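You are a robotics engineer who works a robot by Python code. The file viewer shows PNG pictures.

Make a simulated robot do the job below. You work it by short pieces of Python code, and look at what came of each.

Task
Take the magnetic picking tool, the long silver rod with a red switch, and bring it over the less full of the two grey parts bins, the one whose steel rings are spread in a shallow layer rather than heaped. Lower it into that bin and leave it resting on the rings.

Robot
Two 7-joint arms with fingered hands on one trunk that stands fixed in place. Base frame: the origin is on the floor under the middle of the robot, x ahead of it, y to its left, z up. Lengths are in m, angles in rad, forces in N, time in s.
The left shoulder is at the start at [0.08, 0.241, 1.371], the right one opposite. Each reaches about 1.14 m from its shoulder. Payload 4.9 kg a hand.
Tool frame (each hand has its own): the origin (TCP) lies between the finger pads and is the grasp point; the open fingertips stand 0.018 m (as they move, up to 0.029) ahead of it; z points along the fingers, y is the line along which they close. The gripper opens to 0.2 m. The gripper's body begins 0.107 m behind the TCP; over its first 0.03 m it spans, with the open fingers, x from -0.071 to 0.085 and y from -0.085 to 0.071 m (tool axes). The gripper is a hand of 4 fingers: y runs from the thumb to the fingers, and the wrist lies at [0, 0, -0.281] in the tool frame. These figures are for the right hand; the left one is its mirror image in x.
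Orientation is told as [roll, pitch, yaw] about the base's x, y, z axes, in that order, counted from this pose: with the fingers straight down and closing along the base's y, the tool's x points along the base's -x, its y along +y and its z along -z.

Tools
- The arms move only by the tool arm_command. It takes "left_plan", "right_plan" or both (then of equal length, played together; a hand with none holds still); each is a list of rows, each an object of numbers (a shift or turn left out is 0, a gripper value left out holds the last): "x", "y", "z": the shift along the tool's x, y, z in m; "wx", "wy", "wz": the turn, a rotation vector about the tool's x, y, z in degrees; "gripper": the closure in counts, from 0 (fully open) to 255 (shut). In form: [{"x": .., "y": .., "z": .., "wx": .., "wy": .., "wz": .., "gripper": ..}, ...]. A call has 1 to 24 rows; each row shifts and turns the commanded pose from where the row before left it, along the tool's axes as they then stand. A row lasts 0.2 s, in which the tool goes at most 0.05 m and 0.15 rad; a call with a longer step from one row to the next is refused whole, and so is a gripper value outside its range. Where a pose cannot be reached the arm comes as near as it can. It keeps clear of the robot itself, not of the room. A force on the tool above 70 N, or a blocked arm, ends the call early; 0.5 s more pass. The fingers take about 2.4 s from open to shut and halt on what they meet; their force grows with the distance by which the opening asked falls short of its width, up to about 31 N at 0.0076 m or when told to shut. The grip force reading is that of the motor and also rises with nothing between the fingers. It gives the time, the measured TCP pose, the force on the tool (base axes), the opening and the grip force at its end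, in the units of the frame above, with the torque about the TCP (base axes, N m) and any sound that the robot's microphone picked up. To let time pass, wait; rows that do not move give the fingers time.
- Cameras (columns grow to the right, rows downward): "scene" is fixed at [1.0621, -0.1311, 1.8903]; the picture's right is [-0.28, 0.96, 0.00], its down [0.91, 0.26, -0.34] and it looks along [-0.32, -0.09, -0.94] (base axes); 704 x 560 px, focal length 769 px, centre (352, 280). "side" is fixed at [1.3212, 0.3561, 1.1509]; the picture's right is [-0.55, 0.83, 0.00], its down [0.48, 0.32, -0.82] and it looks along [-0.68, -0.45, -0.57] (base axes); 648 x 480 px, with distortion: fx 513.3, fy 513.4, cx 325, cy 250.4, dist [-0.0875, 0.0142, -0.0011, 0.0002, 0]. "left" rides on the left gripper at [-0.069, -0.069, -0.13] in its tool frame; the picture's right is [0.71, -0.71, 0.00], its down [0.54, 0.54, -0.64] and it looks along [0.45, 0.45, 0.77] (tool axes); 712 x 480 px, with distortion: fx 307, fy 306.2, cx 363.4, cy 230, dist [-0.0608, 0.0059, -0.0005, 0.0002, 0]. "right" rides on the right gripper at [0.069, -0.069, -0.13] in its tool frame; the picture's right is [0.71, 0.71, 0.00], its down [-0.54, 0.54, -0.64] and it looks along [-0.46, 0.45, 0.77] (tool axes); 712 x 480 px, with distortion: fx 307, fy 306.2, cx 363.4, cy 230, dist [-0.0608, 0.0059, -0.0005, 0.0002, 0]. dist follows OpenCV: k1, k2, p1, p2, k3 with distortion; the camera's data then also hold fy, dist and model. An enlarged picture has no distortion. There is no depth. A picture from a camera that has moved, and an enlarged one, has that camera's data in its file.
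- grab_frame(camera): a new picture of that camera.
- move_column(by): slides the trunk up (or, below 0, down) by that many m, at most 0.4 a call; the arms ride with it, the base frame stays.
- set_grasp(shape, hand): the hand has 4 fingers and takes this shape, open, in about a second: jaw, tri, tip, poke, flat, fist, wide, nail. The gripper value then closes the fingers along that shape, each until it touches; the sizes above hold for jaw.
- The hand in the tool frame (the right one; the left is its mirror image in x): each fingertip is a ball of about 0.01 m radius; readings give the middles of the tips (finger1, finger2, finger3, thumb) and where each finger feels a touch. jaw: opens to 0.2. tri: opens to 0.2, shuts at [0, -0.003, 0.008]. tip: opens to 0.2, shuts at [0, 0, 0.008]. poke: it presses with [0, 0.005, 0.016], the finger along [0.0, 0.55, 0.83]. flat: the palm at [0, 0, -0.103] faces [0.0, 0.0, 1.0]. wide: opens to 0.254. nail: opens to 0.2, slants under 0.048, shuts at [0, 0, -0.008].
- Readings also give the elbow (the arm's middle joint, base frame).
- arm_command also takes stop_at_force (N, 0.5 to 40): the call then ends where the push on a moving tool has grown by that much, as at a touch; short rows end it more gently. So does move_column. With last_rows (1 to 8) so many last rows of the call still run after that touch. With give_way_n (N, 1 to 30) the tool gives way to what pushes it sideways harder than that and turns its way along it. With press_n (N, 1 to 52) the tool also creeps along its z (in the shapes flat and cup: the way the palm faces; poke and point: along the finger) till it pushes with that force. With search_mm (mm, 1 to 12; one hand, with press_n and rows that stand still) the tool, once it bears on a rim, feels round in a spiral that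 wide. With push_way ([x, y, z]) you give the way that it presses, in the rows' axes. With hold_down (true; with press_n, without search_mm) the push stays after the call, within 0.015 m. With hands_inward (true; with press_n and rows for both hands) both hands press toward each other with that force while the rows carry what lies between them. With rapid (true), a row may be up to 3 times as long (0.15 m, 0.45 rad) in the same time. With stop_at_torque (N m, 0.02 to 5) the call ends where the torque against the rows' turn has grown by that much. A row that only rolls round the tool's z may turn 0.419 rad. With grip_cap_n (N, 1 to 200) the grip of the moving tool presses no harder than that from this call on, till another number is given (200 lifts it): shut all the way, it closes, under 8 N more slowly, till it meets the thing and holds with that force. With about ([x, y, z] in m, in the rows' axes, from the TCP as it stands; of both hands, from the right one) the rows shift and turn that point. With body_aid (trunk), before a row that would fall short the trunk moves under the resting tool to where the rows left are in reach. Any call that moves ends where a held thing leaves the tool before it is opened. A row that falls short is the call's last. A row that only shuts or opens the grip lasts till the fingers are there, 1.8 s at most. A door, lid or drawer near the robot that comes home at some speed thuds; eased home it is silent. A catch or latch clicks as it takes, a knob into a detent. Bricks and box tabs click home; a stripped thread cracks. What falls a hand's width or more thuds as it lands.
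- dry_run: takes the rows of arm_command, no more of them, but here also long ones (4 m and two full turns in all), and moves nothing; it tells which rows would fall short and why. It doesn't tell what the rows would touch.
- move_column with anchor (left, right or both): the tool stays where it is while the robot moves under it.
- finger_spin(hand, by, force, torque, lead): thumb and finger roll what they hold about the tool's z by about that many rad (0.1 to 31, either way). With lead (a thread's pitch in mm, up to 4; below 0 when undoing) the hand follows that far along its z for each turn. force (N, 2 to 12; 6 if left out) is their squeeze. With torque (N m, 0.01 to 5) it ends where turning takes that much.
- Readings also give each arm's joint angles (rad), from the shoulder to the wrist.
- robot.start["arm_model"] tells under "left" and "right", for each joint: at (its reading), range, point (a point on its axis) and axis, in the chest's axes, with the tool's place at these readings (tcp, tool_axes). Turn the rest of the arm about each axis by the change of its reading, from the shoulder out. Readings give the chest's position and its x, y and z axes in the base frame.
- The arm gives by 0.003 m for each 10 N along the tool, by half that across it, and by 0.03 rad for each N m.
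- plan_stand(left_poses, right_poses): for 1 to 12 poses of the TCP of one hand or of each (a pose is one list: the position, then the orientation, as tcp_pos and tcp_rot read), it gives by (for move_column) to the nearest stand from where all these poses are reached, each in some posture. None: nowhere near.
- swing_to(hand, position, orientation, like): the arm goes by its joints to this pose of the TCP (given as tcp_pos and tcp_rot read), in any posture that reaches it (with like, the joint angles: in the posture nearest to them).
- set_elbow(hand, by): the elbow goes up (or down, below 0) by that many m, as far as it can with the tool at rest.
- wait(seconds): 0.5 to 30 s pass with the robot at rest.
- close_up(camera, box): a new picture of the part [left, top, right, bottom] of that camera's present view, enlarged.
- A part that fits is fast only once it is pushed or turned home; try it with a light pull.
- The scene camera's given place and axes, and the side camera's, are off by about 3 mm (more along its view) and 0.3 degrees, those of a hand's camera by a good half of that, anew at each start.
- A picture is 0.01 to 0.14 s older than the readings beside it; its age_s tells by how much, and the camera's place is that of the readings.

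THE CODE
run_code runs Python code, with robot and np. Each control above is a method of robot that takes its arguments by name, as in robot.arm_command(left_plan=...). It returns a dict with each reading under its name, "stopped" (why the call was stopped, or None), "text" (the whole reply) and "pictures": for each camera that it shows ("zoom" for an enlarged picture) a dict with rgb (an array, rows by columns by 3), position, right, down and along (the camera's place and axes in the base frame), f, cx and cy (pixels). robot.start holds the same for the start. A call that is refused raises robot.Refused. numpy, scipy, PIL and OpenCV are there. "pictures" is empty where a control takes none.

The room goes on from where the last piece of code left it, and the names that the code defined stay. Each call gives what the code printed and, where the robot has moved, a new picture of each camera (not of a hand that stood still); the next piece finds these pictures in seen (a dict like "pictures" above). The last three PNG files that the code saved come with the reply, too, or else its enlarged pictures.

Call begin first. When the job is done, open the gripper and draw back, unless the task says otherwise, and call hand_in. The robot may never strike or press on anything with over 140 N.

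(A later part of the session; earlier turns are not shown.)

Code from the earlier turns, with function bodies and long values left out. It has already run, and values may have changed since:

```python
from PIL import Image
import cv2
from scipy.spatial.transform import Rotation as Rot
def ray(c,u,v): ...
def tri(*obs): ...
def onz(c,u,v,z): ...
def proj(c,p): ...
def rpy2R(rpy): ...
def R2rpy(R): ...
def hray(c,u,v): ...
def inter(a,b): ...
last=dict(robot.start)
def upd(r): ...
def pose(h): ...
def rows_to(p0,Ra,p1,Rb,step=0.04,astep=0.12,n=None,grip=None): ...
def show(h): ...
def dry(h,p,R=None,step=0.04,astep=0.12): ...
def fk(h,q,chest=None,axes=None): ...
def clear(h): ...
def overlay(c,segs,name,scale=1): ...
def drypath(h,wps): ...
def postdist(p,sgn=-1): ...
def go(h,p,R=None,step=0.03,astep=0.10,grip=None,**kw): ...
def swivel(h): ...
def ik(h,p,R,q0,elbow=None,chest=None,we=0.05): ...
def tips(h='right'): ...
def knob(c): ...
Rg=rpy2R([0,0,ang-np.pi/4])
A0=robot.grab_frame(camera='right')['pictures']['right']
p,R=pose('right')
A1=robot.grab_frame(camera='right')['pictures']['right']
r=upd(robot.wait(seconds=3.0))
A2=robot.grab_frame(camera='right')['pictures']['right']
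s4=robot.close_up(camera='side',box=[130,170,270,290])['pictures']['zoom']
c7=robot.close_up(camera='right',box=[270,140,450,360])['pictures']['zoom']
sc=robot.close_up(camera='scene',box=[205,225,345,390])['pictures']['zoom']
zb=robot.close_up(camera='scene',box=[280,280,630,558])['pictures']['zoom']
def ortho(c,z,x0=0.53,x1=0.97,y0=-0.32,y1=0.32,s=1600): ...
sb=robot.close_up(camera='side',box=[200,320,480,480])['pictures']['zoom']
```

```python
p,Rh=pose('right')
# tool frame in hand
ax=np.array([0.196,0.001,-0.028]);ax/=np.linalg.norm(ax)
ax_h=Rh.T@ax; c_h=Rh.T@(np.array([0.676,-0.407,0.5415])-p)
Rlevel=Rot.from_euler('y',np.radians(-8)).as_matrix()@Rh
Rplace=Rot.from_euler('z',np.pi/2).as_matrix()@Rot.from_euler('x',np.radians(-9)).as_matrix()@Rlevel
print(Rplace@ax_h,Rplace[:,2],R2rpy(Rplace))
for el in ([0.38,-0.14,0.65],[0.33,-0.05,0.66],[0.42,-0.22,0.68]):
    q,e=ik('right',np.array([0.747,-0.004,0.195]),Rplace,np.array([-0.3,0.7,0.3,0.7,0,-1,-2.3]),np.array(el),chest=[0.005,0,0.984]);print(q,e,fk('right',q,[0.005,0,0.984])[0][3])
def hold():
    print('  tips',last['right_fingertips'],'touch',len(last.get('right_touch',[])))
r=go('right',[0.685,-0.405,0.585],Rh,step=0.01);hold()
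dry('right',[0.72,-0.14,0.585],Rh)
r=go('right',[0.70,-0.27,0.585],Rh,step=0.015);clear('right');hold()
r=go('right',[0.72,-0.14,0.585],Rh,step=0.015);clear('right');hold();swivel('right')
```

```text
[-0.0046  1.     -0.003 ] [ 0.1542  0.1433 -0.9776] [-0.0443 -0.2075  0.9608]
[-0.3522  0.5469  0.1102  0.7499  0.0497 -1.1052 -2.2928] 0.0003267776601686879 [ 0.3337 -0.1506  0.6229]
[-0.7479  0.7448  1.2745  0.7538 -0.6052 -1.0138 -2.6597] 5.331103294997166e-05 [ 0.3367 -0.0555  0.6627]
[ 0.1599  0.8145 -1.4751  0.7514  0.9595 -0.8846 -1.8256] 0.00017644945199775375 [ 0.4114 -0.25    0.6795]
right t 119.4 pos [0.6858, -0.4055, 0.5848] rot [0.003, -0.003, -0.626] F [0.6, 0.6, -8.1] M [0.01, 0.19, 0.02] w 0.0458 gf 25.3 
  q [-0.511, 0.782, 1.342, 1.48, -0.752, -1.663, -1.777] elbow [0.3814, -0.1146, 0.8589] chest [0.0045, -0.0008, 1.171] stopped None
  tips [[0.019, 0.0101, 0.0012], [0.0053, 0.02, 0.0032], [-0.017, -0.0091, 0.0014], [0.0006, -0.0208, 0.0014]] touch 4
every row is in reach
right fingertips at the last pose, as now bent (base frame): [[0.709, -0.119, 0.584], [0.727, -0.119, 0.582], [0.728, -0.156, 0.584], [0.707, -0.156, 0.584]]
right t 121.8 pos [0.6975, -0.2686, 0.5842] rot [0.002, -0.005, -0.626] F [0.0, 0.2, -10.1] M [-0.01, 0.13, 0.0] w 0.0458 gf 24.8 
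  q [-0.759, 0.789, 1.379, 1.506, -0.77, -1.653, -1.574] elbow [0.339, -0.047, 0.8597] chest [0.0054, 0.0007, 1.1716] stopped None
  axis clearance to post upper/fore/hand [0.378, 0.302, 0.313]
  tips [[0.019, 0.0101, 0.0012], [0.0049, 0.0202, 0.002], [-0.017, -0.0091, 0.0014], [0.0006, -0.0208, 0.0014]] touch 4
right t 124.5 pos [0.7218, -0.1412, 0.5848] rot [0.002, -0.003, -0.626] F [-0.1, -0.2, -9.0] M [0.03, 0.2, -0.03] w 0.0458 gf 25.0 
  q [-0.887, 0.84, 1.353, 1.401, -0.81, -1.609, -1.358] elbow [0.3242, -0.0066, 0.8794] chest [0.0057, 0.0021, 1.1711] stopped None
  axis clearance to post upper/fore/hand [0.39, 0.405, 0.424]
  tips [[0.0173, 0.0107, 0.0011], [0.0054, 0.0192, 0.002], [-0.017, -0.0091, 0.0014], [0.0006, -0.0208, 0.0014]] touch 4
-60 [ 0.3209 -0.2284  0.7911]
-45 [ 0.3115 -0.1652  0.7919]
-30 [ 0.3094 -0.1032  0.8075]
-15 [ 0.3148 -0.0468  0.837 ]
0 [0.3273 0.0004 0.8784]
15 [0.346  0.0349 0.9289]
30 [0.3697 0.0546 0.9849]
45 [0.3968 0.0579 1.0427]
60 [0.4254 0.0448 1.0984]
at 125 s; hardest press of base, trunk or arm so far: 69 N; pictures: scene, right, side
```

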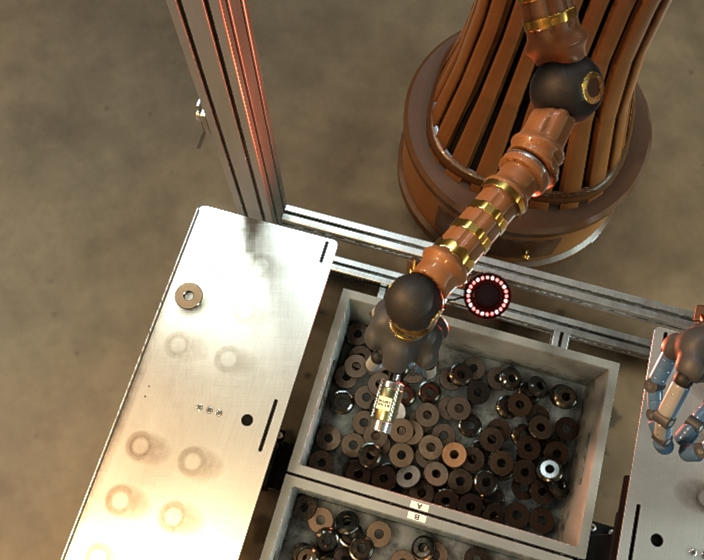

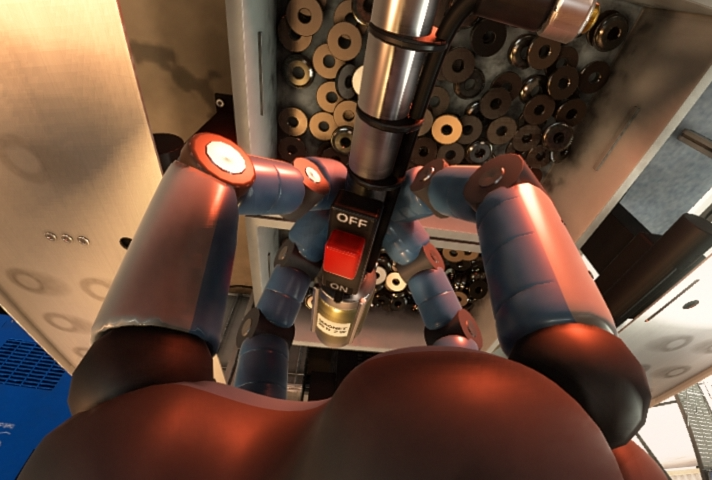

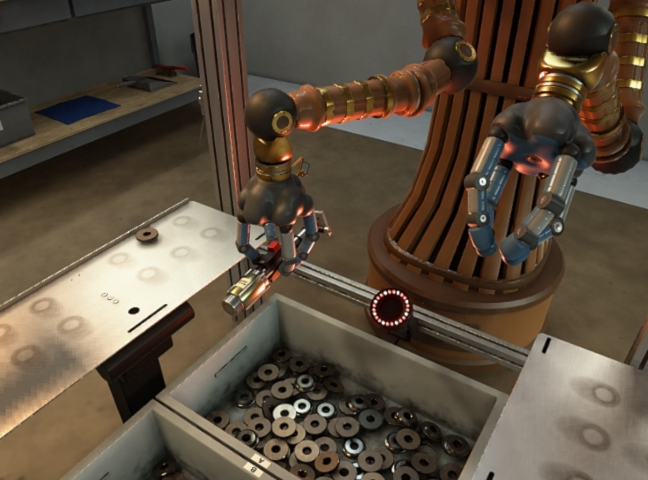

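```python
r=upd(robot.set_elbow(hand='right',by=-0.065));show('right');clear('right');hold()
assert not r['stopped']
dry('right',[0.74,-0.08,0.585],Rplace)
r=go('right',[0.74,-0.08,0.585],Rplace,step=0.01,astep=0.07);clear('right');clear('left');hold()
```

```text
right t 125.9 pos [0.7214, -0.1412, 0.5852] rot [0.0, -0.003, -0.627] F [0.4, -0.2, -8.5] M [0.02, 0.13, 0.0] w 0.0458 gf 25.3 
  q [-0.724, 0.607, 0.902, 1.405, -0.475, -1.778, -1.136] elbow [0.3078, -0.0823, 0.819] chest [0.005, 0.0022, 1.1711] stopped None
  axis clearance to post upper/fore/hand [0.376, 0.373, 0.424]
  tips [[0.0173, 0.0107, 0.0011], [0.0054, 0.0192, 0.002], [-0.017, -0.0091, 0.0014], [0.0006, -0.0208, 0.0014]] touch 4
every row is in reach
right fingertips at the last pose, as now bent (base frame): [[0.722, -0.088, 0.581], [0.722, -0.072, 0.582], [0.757, -0.07, 0.589], [0.757, -0.092, 0.586]]
right t 130.9 pos [0.7401, -0.0791, 0.5867] rot [-0.041, -0.209, 0.968] F [-0.1, 0.7, -7.8] M [-0.22, -0.03, -0.04] w 0.0458 gf 25.3 
  q [-0.602, 0.471, 0.59, 1.459, -0.115, -1.691, -2.515] elbow [0.2862, -0.129, 0.7891] chest [0.0051, 0.0006, 1.1716] stopped None
  axis clearance to post upper/fore/hand [0.36, 0.355, 0.427]
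  axis clearance to post upper/fore/hand [0.201, 0.175, 0.249]
  tips [[0.0173, 0.0107, 0.0011], [0.0054, 0.0192, 0.002], [-0.017, -0.0091, 0.0014], [0.0006, -0.0208, 0.0014]] touch 4
at 131 s; hardest press of base, trunk or arm so far: 69 N; pictures: scene, right, side
```

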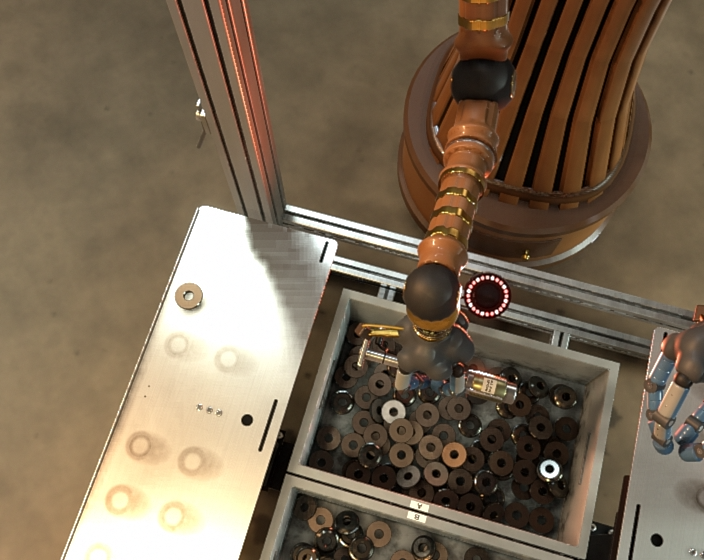

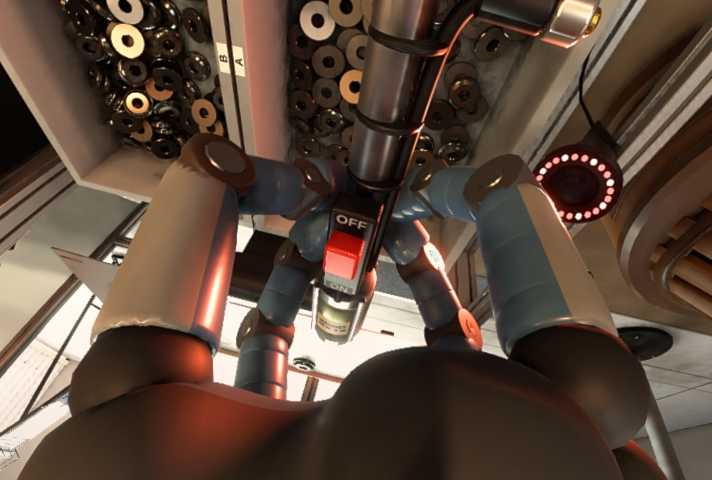

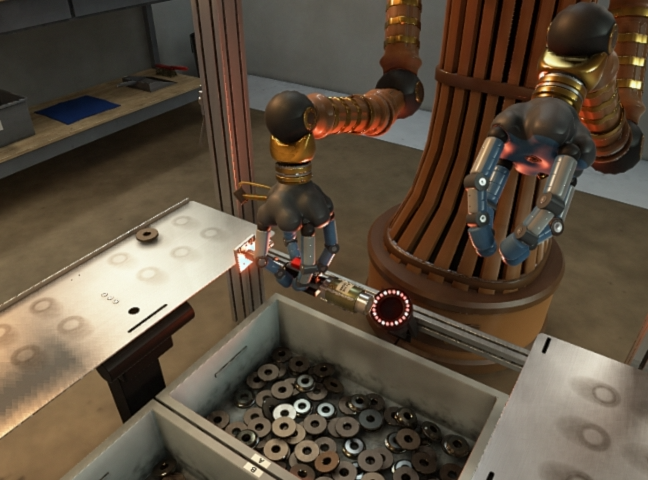

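```python
for by in (-0.09,-0.09):
    r=upd(robot.move_column(by=by,stop_at_force=8));show('right');clear('right');clear('left');hold()
    if r['stopped'] or 'leant' in r['text']: print(r['text']);break
show('left')
dry('right',[0.747,-0.004,0.19],Rplace)
```

```text
right t 137.0 pos [0.7408, -0.0785, 0.497] rot [-0.041, -0.21, 0.965] F [0.7, -0.3, -7.4] M [-0.17, -0.03, -0.04] w 0.0458 gf 24.9 
  q [-0.609, 0.471, 0.6, 1.456, -0.119, -1.684, -2.515] elbow [0.2842, -0.1279, 0.7004] chest [0.0049, 0.0013, 1.0832] stopped None
  axis clearance to post upper/fore/hand [0.362, 0.356, 0.427]
  axis clearance to post upper/fore/hand [0.201, 0.175, 0.248]
  tips [[0.0173, 0.0107, 0.0011], [0.0054, 0.0192, 0.002], [-0.017, -0.0091, 0.0014], [0.0006, -0.0208, 0.0014]] touch 4
right t 143.2 pos [0.7403, -0.0797, 0.4061] rot [-0.041, -0.21, 0.965] F [-0.4, 0.7, -8.5] M [-0.17, -0.01, 0.01] w 0.0458 gf 25.0 
  q [-0.606, 0.471, 0.597, 1.459, -0.117, -1.689, -2.515] elbow [0.2853, -0.1274, 0.6089] chest [0.0045, 0.0016, 0.9918] stopped None
  axis clearance to post upper/fore/hand [0.362, 0.356, 0.426]
  axis clearance to post upper/fore/hand [0.199, 0.173, 0.248]
  tips [[0.0173, 0.0107, 0.0011], [0.0054, 0.0192, 0.002], [-0.017, -0.0091, 0.0014], [0.0006, -0.0208, 0.0014]] touch 4
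left t 143.2 pos [0.7919, 0.2549, 0.6365] rot [0.625, 0.523, -2.2] F [0.4, -0.2, 0.0] M [-0.01, -0.04, -0.01] w 0.0203 gf 0.0 
  q [0.543, 0.384, -0.607, 2.011, 0.147, -1.524, -0.627] elbow [0.2615, 0.3238, 0.5882] chest [0.0045, 0.0016, 0.9918] stopped None
every row is in reach
right fingertips at the last pose, as now bent (base frame): [[0.729, -0.013, 0.185], [0.729, 0.003, 0.186], [0.765, 0.005, 0.193], [0.764, -0.016, 0.19]]
at 143 s; hardest press of base, trunk or arm so far: 69 N; pictures: scene, right, left, side
```

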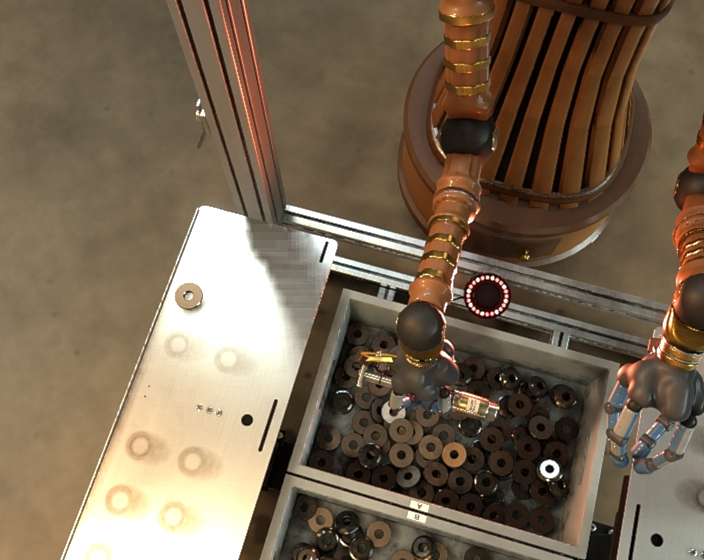

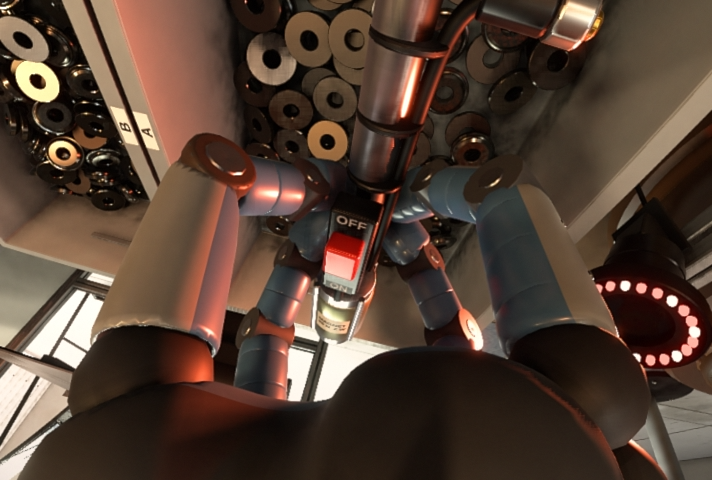

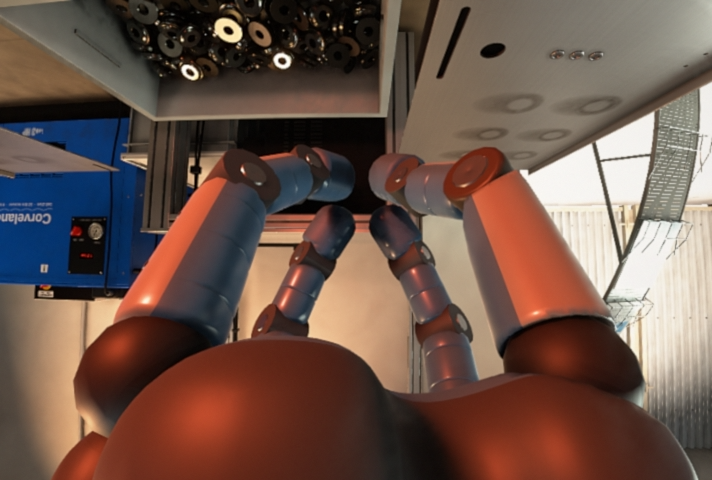

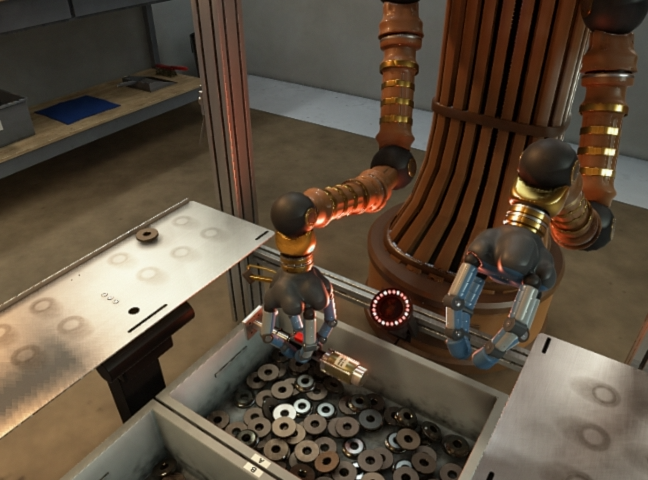

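```python
def lightclear():
    pts,tcp,R=fk('right',last['right_joint angles'])
    print('  forearm-light',min(np.linalg.norm(pts[3]+(pts[5]-pts[3])*t-np.array([0.49,-0.004,0.37])) for t in np.linspace(0,1,30)).round(3))
r=go('right',[0.747,-0.004,0.34],Rplace,step=0.012);lightclear();hold()
r=go('right',[0.747,-0.004,0.25],Rplace,step=0.01);lightclear();hold()
a=robot.close_up(camera='side',box=[240,320,440,470])['pictures']['zoom'];Image.fromarray((255*(a['rgb']/255.)**0.7).astype(np.uint8)).save('a.png')
b=robot.close_up(camera='scene',box=[360,335,540,480])['pictures']['zoom'];Image.fromarray((255*(b['rgb']/255.)**0.7).astype(np.uint8)).save('b.png')
```

```text
right t 145.5 pos [0.7459, -0.0048, 0.3399] rot [-0.044, -0.2, 0.958] F [0.6, 0.4, -8.4] M [-0.14, 0.02, 0.0] w 0.0458 gf 25.0 
  q [-0.648, 0.508, 0.548, 1.227, -0.14, -1.496, -2.391] elbow [0.2927, -0.1083, 0.6153] chest [0.0046, 0.0019, 0.9918] stopped None
  forearm-light 0.256
  tips [[0.0173, 0.0107, 0.0011], [0.0054, 0.0192, 0.002], [-0.017, -0.0091, 0.0014], [0.0006, -0.0208, 0.0014]] touch 4
right t 148.2 pos [0.7501, -0.0028, 0.2486] rot [-0.046, -0.212, 0.958] F [0.8, -0.5, -8.1] M [-0.18, 0.01, -0.02] w 0.0459 gf 25.0 
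  q [-0.599, 0.532, 0.557, 0.963, -0.145, -1.251, -2.409] elbow [0.3027, -0.1142, 0.6261] chest [0.0047, 0.0019, 0.9913] stopped None
  forearm-light 0.212
  tips [[0.0173, 0.0107, 0.0011], [0.0054, 0.0192, 0.002], [-0.0184, -0.0095, 0.0006], [0.0, -0.0197, 0.0007]] touch 4
at 148 s; hardest press of base, trunk or arm so far: 69 N; pictures: scene, right, side, a.png, b.png
```

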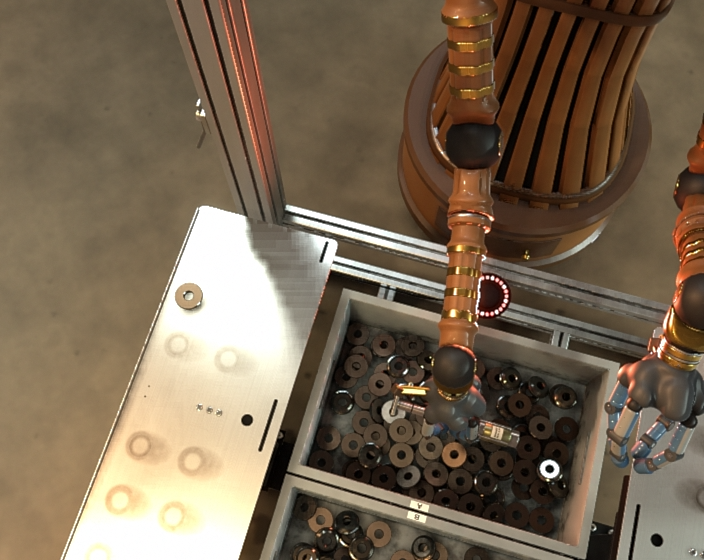

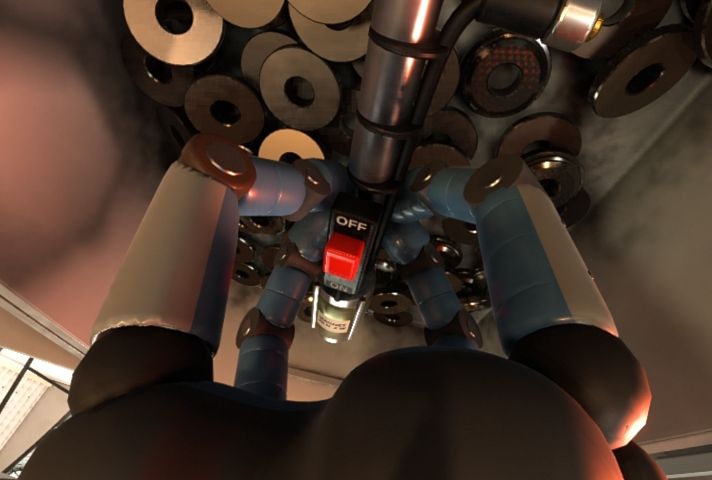

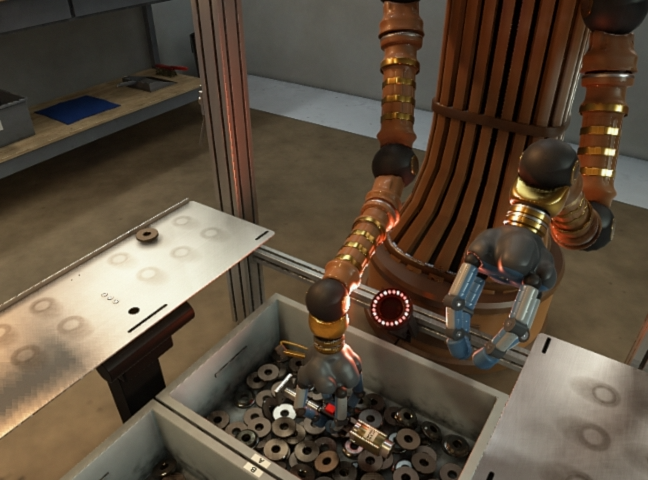

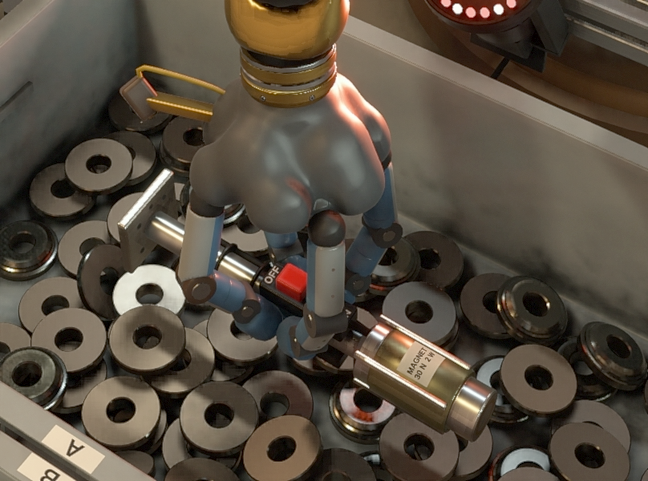

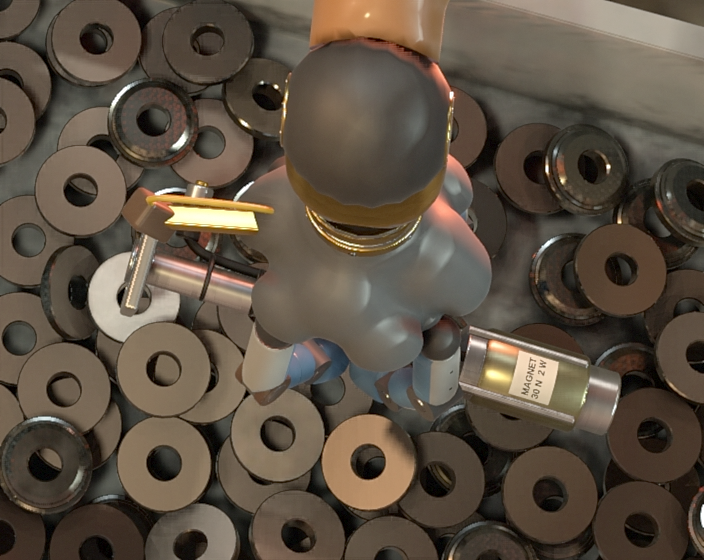

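```python
print('label',tri((a,423,365),(b,535,378)))
print('plate top far corner',tri((a,121,222),(b,128,312)))
print('white',tri((a,148,294),(b,134,297)))
print('ring x',tri((a,147,340),(b,163,367)))
print('orange',tri((a,280,449),(b,368,460)))
print('ring under magnet',tri((sb,392,377),(zb,*proj(zb,np.array([0.747,0.098,0.178])))))
print('ring -0.05',tri((sb,265,291),(zb,*proj(zb,np.array([0.735,-0.051,0.178])))))
print('ring 0.013',tri((sb,338,298),(zb,*proj(zb,np.array([0.700,0.013,0.178])))))
print(tips())
```

```text
label (array([0.7489, 0.0933, 0.2658]), [0.0023, 0.0023])
plate top far corner (array([ 0.7782, -0.1271,  0.2862]), [0.0011, 0.0011])
white (array([ 0.7523, -0.1271,  0.1824]), [0.0034, 0.0034])
ring x (array([ 0.7874, -0.1009,  0.1889]), [0.0034, 0.0034])
orange (array([0.8056, 0.023 , 0.1883]), [0.0035, 0.0035])
ring under magnet (array([0.7494, 0.0957, 0.1799]), [0.0029, 0.0029])
ring -0.05 (array([ 0.7382, -0.0532,  0.1821]), [0.0031, 0.0031])
ring 0.013 (array([0.7031, 0.0103, 0.1791]), [0.0038, 0.0038])
[[ 0.7319 -0.0102  0.2434]
 [ 0.7318  0.0044  0.2446]
 [ 0.7683  0.0065  0.2523]
 [ 0.7662 -0.0142  0.2488]]
at 148 s; hardest press of base, trunk or arm so far: 69 N; pictures: none, as the robot has not moved
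```

```python
r=go('right',[0.750,-0.003,0.215],Rplace,step=0.006,stop_at_force=3)
if not r['stopped']:
    r=go('right',[0.750,-0.003,0.190],Rplace,step=0.002,stop_at_force=4)
r=upd(robot.wait(seconds=0.6));print({k:v for k,v in r.items() if k.startswith('right')})
def looks():
    a=robot.close_up(camera='side',box=[240,340,440,480])['pictures']['zoom'];Image.fromarray((255*(a['rgb']/255.)**0.7).astype(np.uint8)).save('a.png')
    b=robot.close_up(camera='scene',box=[360,345,540,490])['pictures']['zoom'];Image.fromarray((255*(b['rgb']/255.)**0.7).astype(np.uint8)).save('b.png')
    return a,b
a,b=looks()
```

```text
right t 150.0 pos [0.7491, -0.0019, 0.2169] rot [-0.043, -0.203, 0.968] F [0.5, -0.2, -8.7] M [-0.17, 0.02, -0.02] w 0.0459 gf 25.5 
  q [-0.559, 0.564, 0.539, 0.822, -0.161, -1.152, -2.417] elbow [0.3216, -0.1202, 0.6333] chest [0.0047, 0.0019, 0.9913] stopped None
t: 152.1
left_tcp_pos: [0.792, 0.2551, 0.6361]
left_tcp_rot: [0.625, 0.523, -2.2]
left_wrist_force: [-0.7, 0.2, 0.0]
left_moment: [-0.01, 0.02, 0.05]
left_grip_width: 0.0203
left_gripper_force: 0.0
left_shape: jaw
left_fingertips: [[-0.0193, -0.0006, 0.0082], [0.0004, 0.02, 0.0076], [0.0203, -0.0003, 0.0078], [0.0002, -0.0207, 0.0085]]
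left_joint angles: [0.543, 0.384, -0.607, 2.011, 0.147, -1.525, -0.627]
left_elbow: [0.2615, 0.3238, 0.5882]
right_tcp_pos: [0.7494, -0.0032, 0.2037]
right_tcp_rot: [-0.048, -0.209, 0.96]
right_wrist_force: [0.4, -0.1, -8.4]
right_moment: [-0.19, -0.01, 0.02]
right_grip_width: 0.0458
right_gripper_force: 24.3
right_shape: jaw
right_fingertips: [[0.0173, 0.0107, 0.0011], [0.0054, 0.0192, 0.002], [-0.0185, -0.0102, 0.0001], [0.0, -0.0197, 0.0007]]
right_touch: [[0.0143, 0.0064, 0.0084], [0.0021, 0.0154, -0.0001], [-0.0135, -0.0043, 0.005], [0.0032, -0.0166, 0.0016]]
right_joint angles: [-0.546, 0.569, 0.536, 0.782, -0.159, -1.112, -2.412]
right_elbow: [0.3204, -0.118, 0.6295]
right joints allow a turn about the tool's z of: [5.76, -0.698]
trunk travel left (down, up): [-0.009, 0.831]
chest position: [0.0047, 0.0019, 0.9913]
chest axes: [[1.0, 0.0, -0.005], [0.0, 1.0, -0.0011], [0.005, 0.0011, 1.0]]
hardest press of base, trunk or arm so far: 69 N
stops so far: 2
stopped in row 8 (right hand): the force on the tool changed by as much as was asked; the commanded pose now lies on the row's line, as far along as the tool got
right t 152.1 pos [0.7494, -0.0032, 0.2037] rot [-0.048, -0.209, 0.96] F [0.4, -0.1, -8.4] M [-0.19, -0.01, 0.02] w 0.0458 gf 24.3 
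  q [-0.546, 0.569, 0.536, 0.782, -0.159, -1.112, -2.412] elbow [0.3204, -0.118, 0.6295] chest [0.0047, 0.0019, 0.9913] stopped stopped in row 8 (right hand): the force on the tool changed by as much as was asked; the commanded pose now lies on the row's line, as far along as the tool got
{'right_tcp_pos': [0.7495, -0.0032, 0.2038], 'right_tcp_rot': [-0.048, -0.211, 0.96], 'right_wrist_force': [-0.3, 0.3, -8.0], 'right_mean force': [0.28, 0.15, -8.51], 'right_moment': [-0.19, 0.01, 0.02], 'right_grip_width': 0.0458, 'right_gripper_force': 24.9, 'right_shape': 'jaw', 'right_fingertips': [[0.0173, 0.0107, 0.0011], [0.0054, 0.0192, 0.002], [-0.0185, -0.0102, 0.0001], [0.0, -0.0197, 0.0007]], 'right_touch': [[0.0144, 0.0073, 0.0079], [0.0019, 0.0159, -0.0008], [-0.0137, -0.0049, 0.0053], [0.0028, -0.0161, 0.0022]], 'right_joint angles': [-0.546, 0.569, 0.538, 0.782, -0.159, -1.112, -2.412], 'right_elbow': [0.3204, -0.118, 0.6295]}
at 153 s; hardest press of base, trunk or arm so far: 69 N; pictures: scene, right, side, a.png, b.png
```

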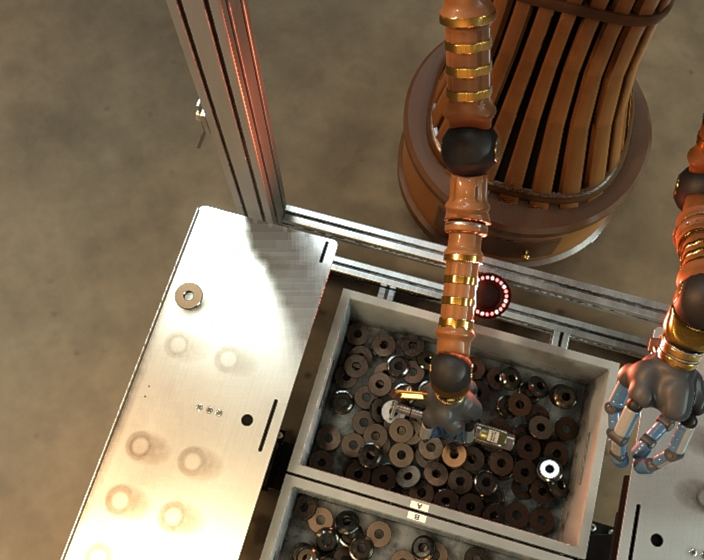

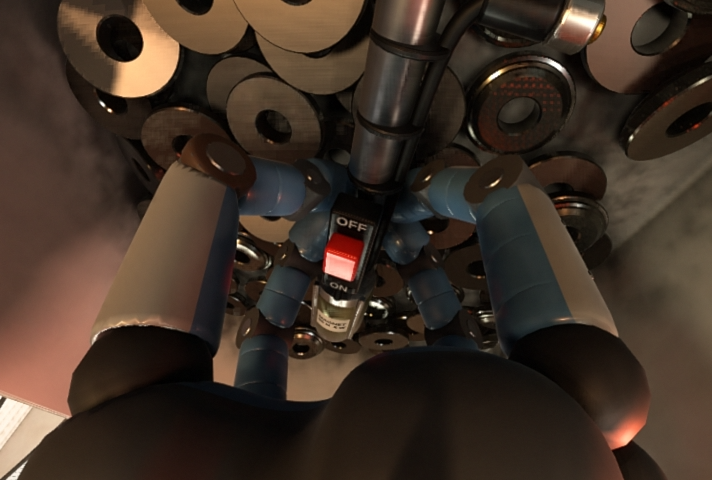

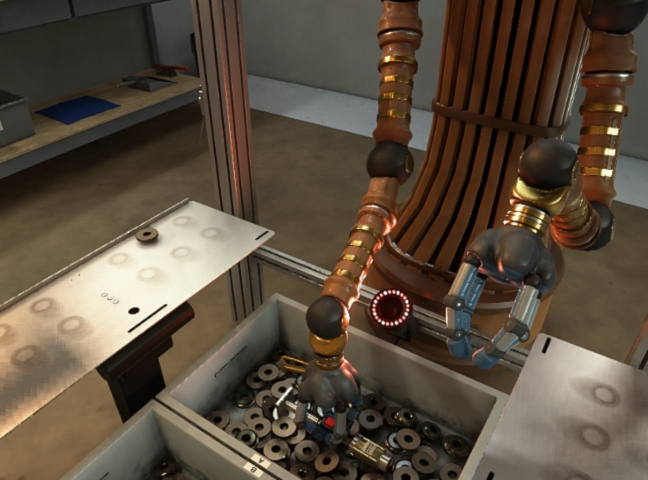

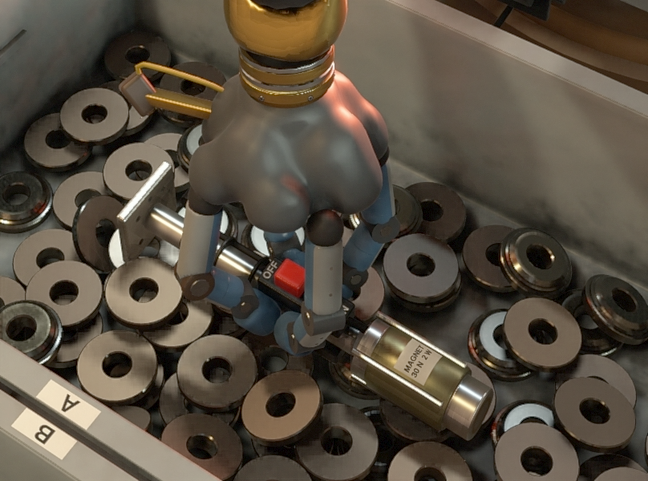

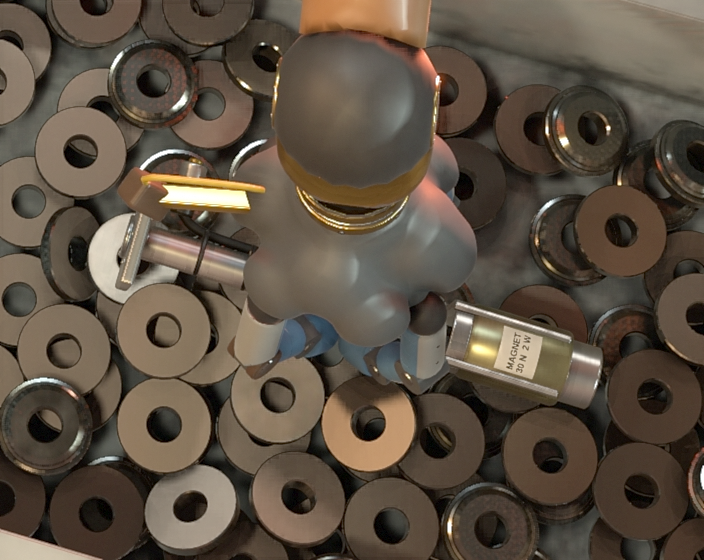

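```python
p,R=pose('right');dz=R.T@np.array([0,0,-0.0015])
for i in range(8):
    r=upd(robot.arm_command(right_plan=[dict(x=float(dz[0]),y=float(dz[1]),z=float(dz[2])),{},{},{},{}]))
    print(r['right_tcp_pos'],r['right_tcp_rot'],r['right_mean force'],r['right_moment'],len(r.get('right_touch',[])),r['stopped'])
    if r['stopped'] or r['right_mean force'][2]>-1.0: break
a,b=looks()
```

```text
[0.7481, -0.003, 0.2045] [-0.05, -0.211, 0.96] [-0.34, 0.07, -4.77] [-0.17, -0.02, 0.02] 4 None
[0.7481, -0.0033, 0.2041] [-0.048, -0.212, 0.963] [-0.28, 1.26, -0.73] [-0.2, -0.14, 0.0] 4 None
at 155 s; hardest press of base, trunk or arm so far: 69 N; pictures: scene, side, a.png, b.png
```

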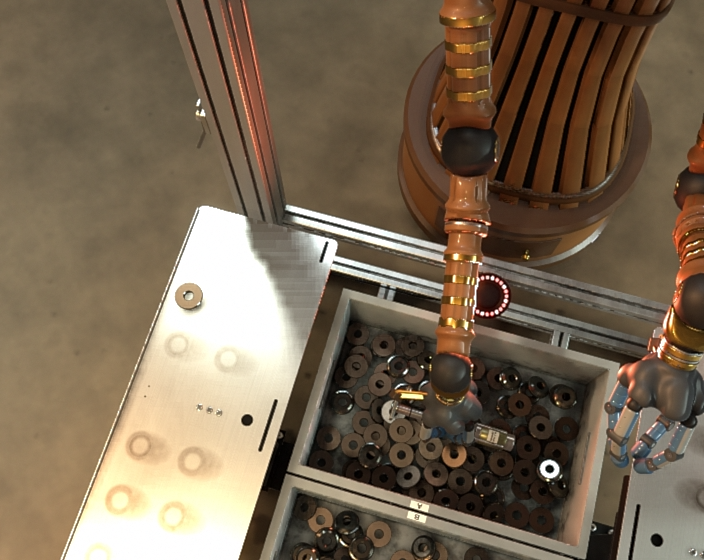

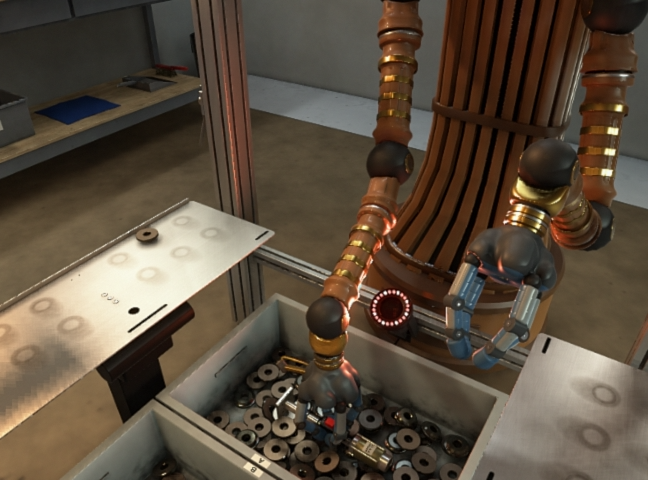

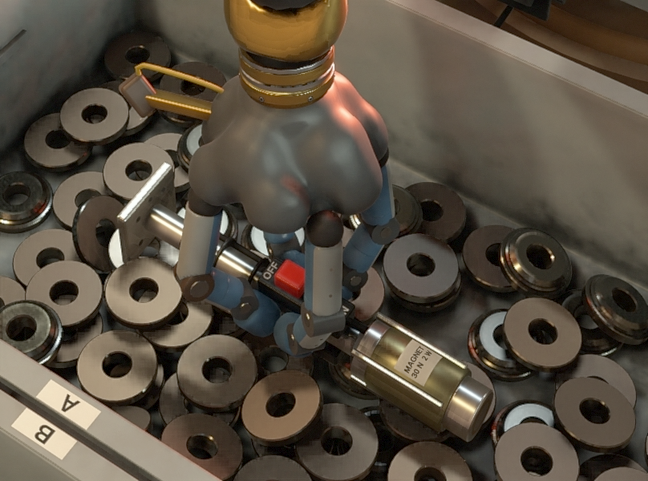

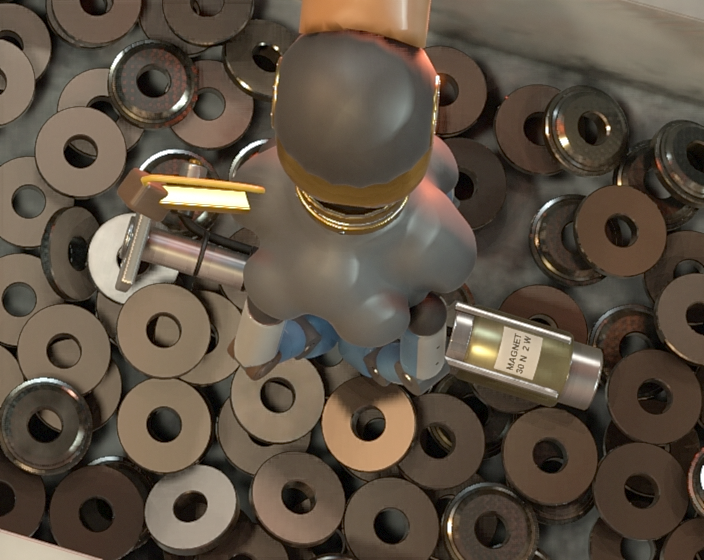

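```python
r=upd(robot.arm_command(right_plan=[dict(gripper=178),{},{},{}]));print(r['text'].split('right_tcp_pos')[1]);print(tips())
a,b=looks()
Image.fromarray(robot.grab_frame(camera='right')['pictures']['right']['rgb']).save('r.png')
```

```text
: [0.7471, -0.0025, 0.2067]
right_tcp_rot: [-0.045, -0.206, 0.958]
right_wrist_force: [-2.5, 3.6, 2.6]
right_mean force: [-1.67, 1.42, -0.16]
right_moment: [-0.02, 0.09, -0.13]
right_grip_width: 0.0607
right_gripper_force: 0.2
right_shape: jaw
right_fingertips: [[0.04, -0.0004, 0.0077], [-0.0007, 0.0385, 0.0092], [-0.0397, -0.0001, 0.0078], [0.0004, -0.0399, 0.008]]
right_touch: [[0.039, -0.0056, 0.0138], -, -, -]
right_joint angles: [-0.546, 0.569, 0.534, 0.78, -0.159, -1.115, -2.405]
right_elbow: [0.322, -0.1198, 0.634]
right joints allow a turn about the tool's z of: [5.76, -0.698]
trunk travel left (down, up): [-0.009, 0.831]
chest position: [0.0036, 0.0013, 0.99]
chest axes: [[1.0, 0.0001, -0.0041], [-0.0001, 1.0, -0.0011], [0.0041, 0.0011, 1.0]]
hardest press of base, trunk or arm so far: 69 N
stops so far: 2
[[ 0.7261 -0.0337  0.191 ]
 [ 0.7177  0.0218  0.1962]
 [ 0.7707  0.0303  0.2072]
 [ 0.7805 -0.0249  0.2006]]
at 157 s; hardest press of base, trunk or arm so far: 69 N; pictures: scene, right, side, a.png, b.png, r.png
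```

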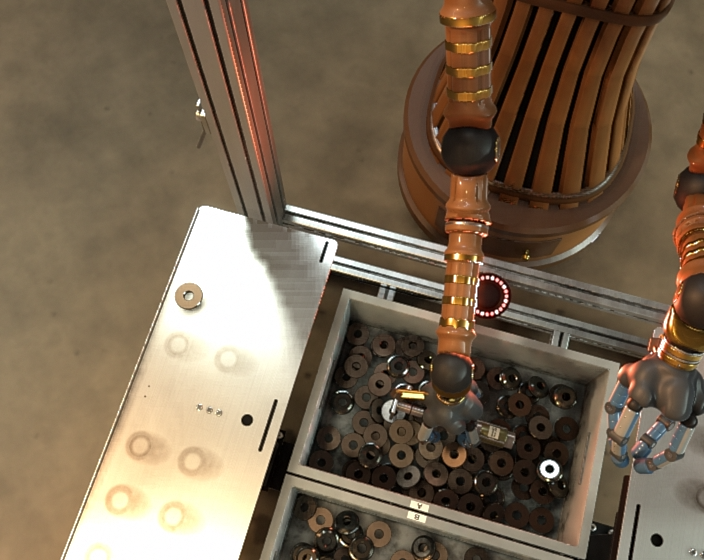

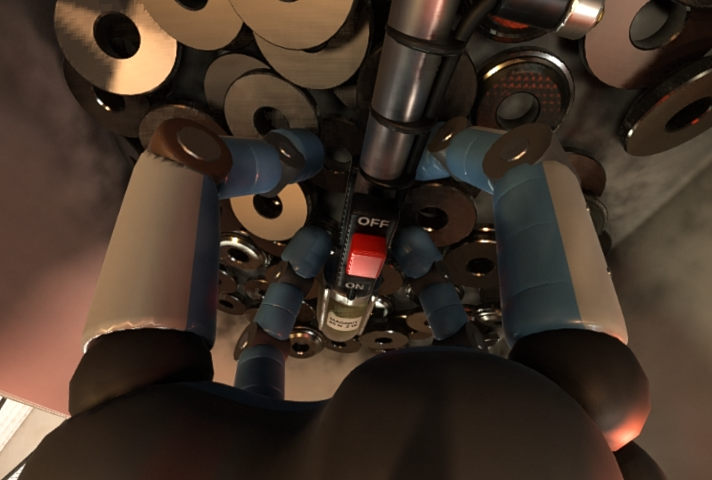

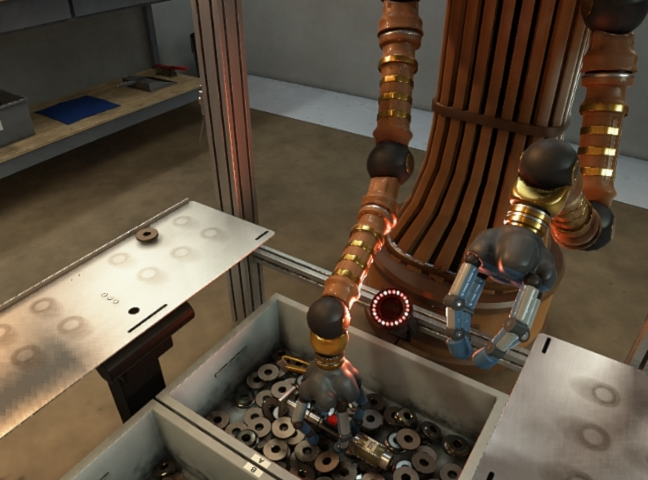

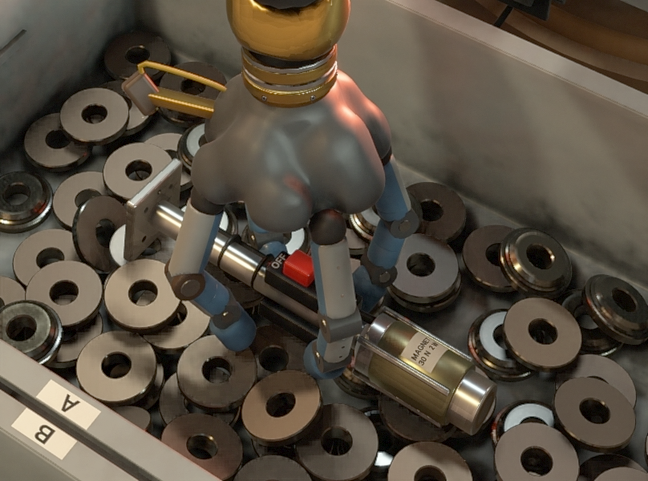

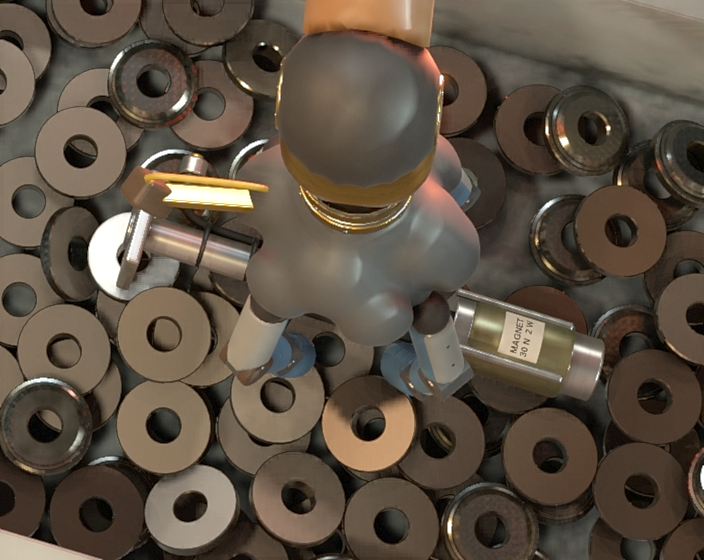

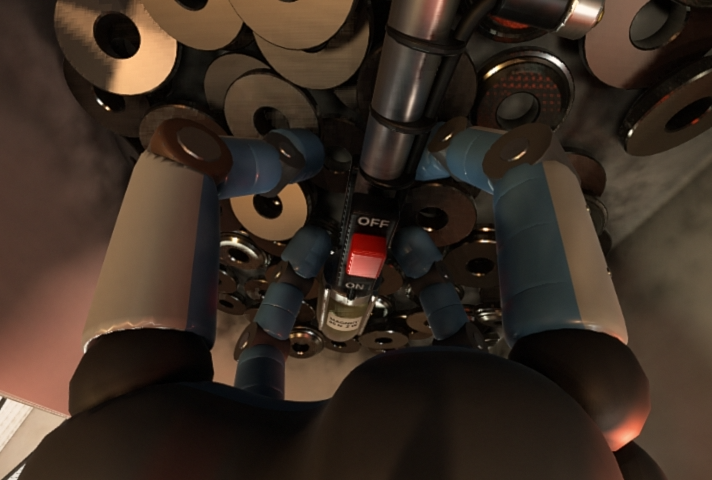

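```python
p,R=pose('right')
r=go('right',p+[-0.003,0,0.004],R,step=0.002)
r=upd(robot.arm_command(right_plan=[dict(z=-0.001,gripper=165),dict(z=-0.001,gripper=152),dict(z=-0.001,gripper=140),dict(z=-0.001,gripper=130),{},{},{}]));show('right');print(r.get('right_touch'),tips())
p,R=pose('right')
r=go('right',p+[-0.006,-0.003,0.05],R,step=0.005,stop_at_force=5);print(r.get('right_touch'))
a,b=looks()
```

```text
right t 158.3 pos [0.7469, -0.0041, 0.2076] rot [-0.047, -0.21, 0.958] F [-0.5, 2.1, 2.8] M [-0.02, 0.03, -0.08] w 0.0605 gf 0.0 
  q [-0.55, 0.562, 0.532, 0.796, -0.155, -1.122, -2.405] elbow [0.3196, -0.1183, 0.6335] chest [0.0037, 0.0012, 0.99] stopped None
right t 160.2 pos [0.7457, -0.0047, 0.2105] rot [-0.048, -0.206, 0.958] F [-1.2, -0.2, 1.2] M [-0.12, 0.06, -0.02] w 0.0987 gf 0.0 
  q [-0.555, 0.555, 0.532, 0.819, -0.154, -1.14, -2.403] elbow [0.3153, -0.115, 0.6312] chest [0.0037, 0.0011, 0.9899] stopped None
[[0.0655, -0.0075, 0.0209], None, None, None] [[ 0.7124 -0.0549  0.189 ]
 [ 0.7005  0.0298  0.1993]
 [ 0.7806  0.0439  0.2136]
 [ 0.7948 -0.038   0.2051]]
right t 162.8 pos [0.7387, -0.0074, 0.26] rot [-0.047, -0.211, 0.962] F [-0.8, 0.3, 0.4] M [-0.02, 0.0, -0.02] w 0.0968 gf 0.0 
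  q [-0.604, 0.489, 0.522, 1.052, -0.115, -1.304, -2.393] elbow [0.2911, -0.1232, 0.6124] chest [0.0038, 0.0011, 0.9899] stopped None
None
at 163 s; hardest press of base, trunk or arm so far: 69 N; pictures: scene, right, side, a.png, b.png
```

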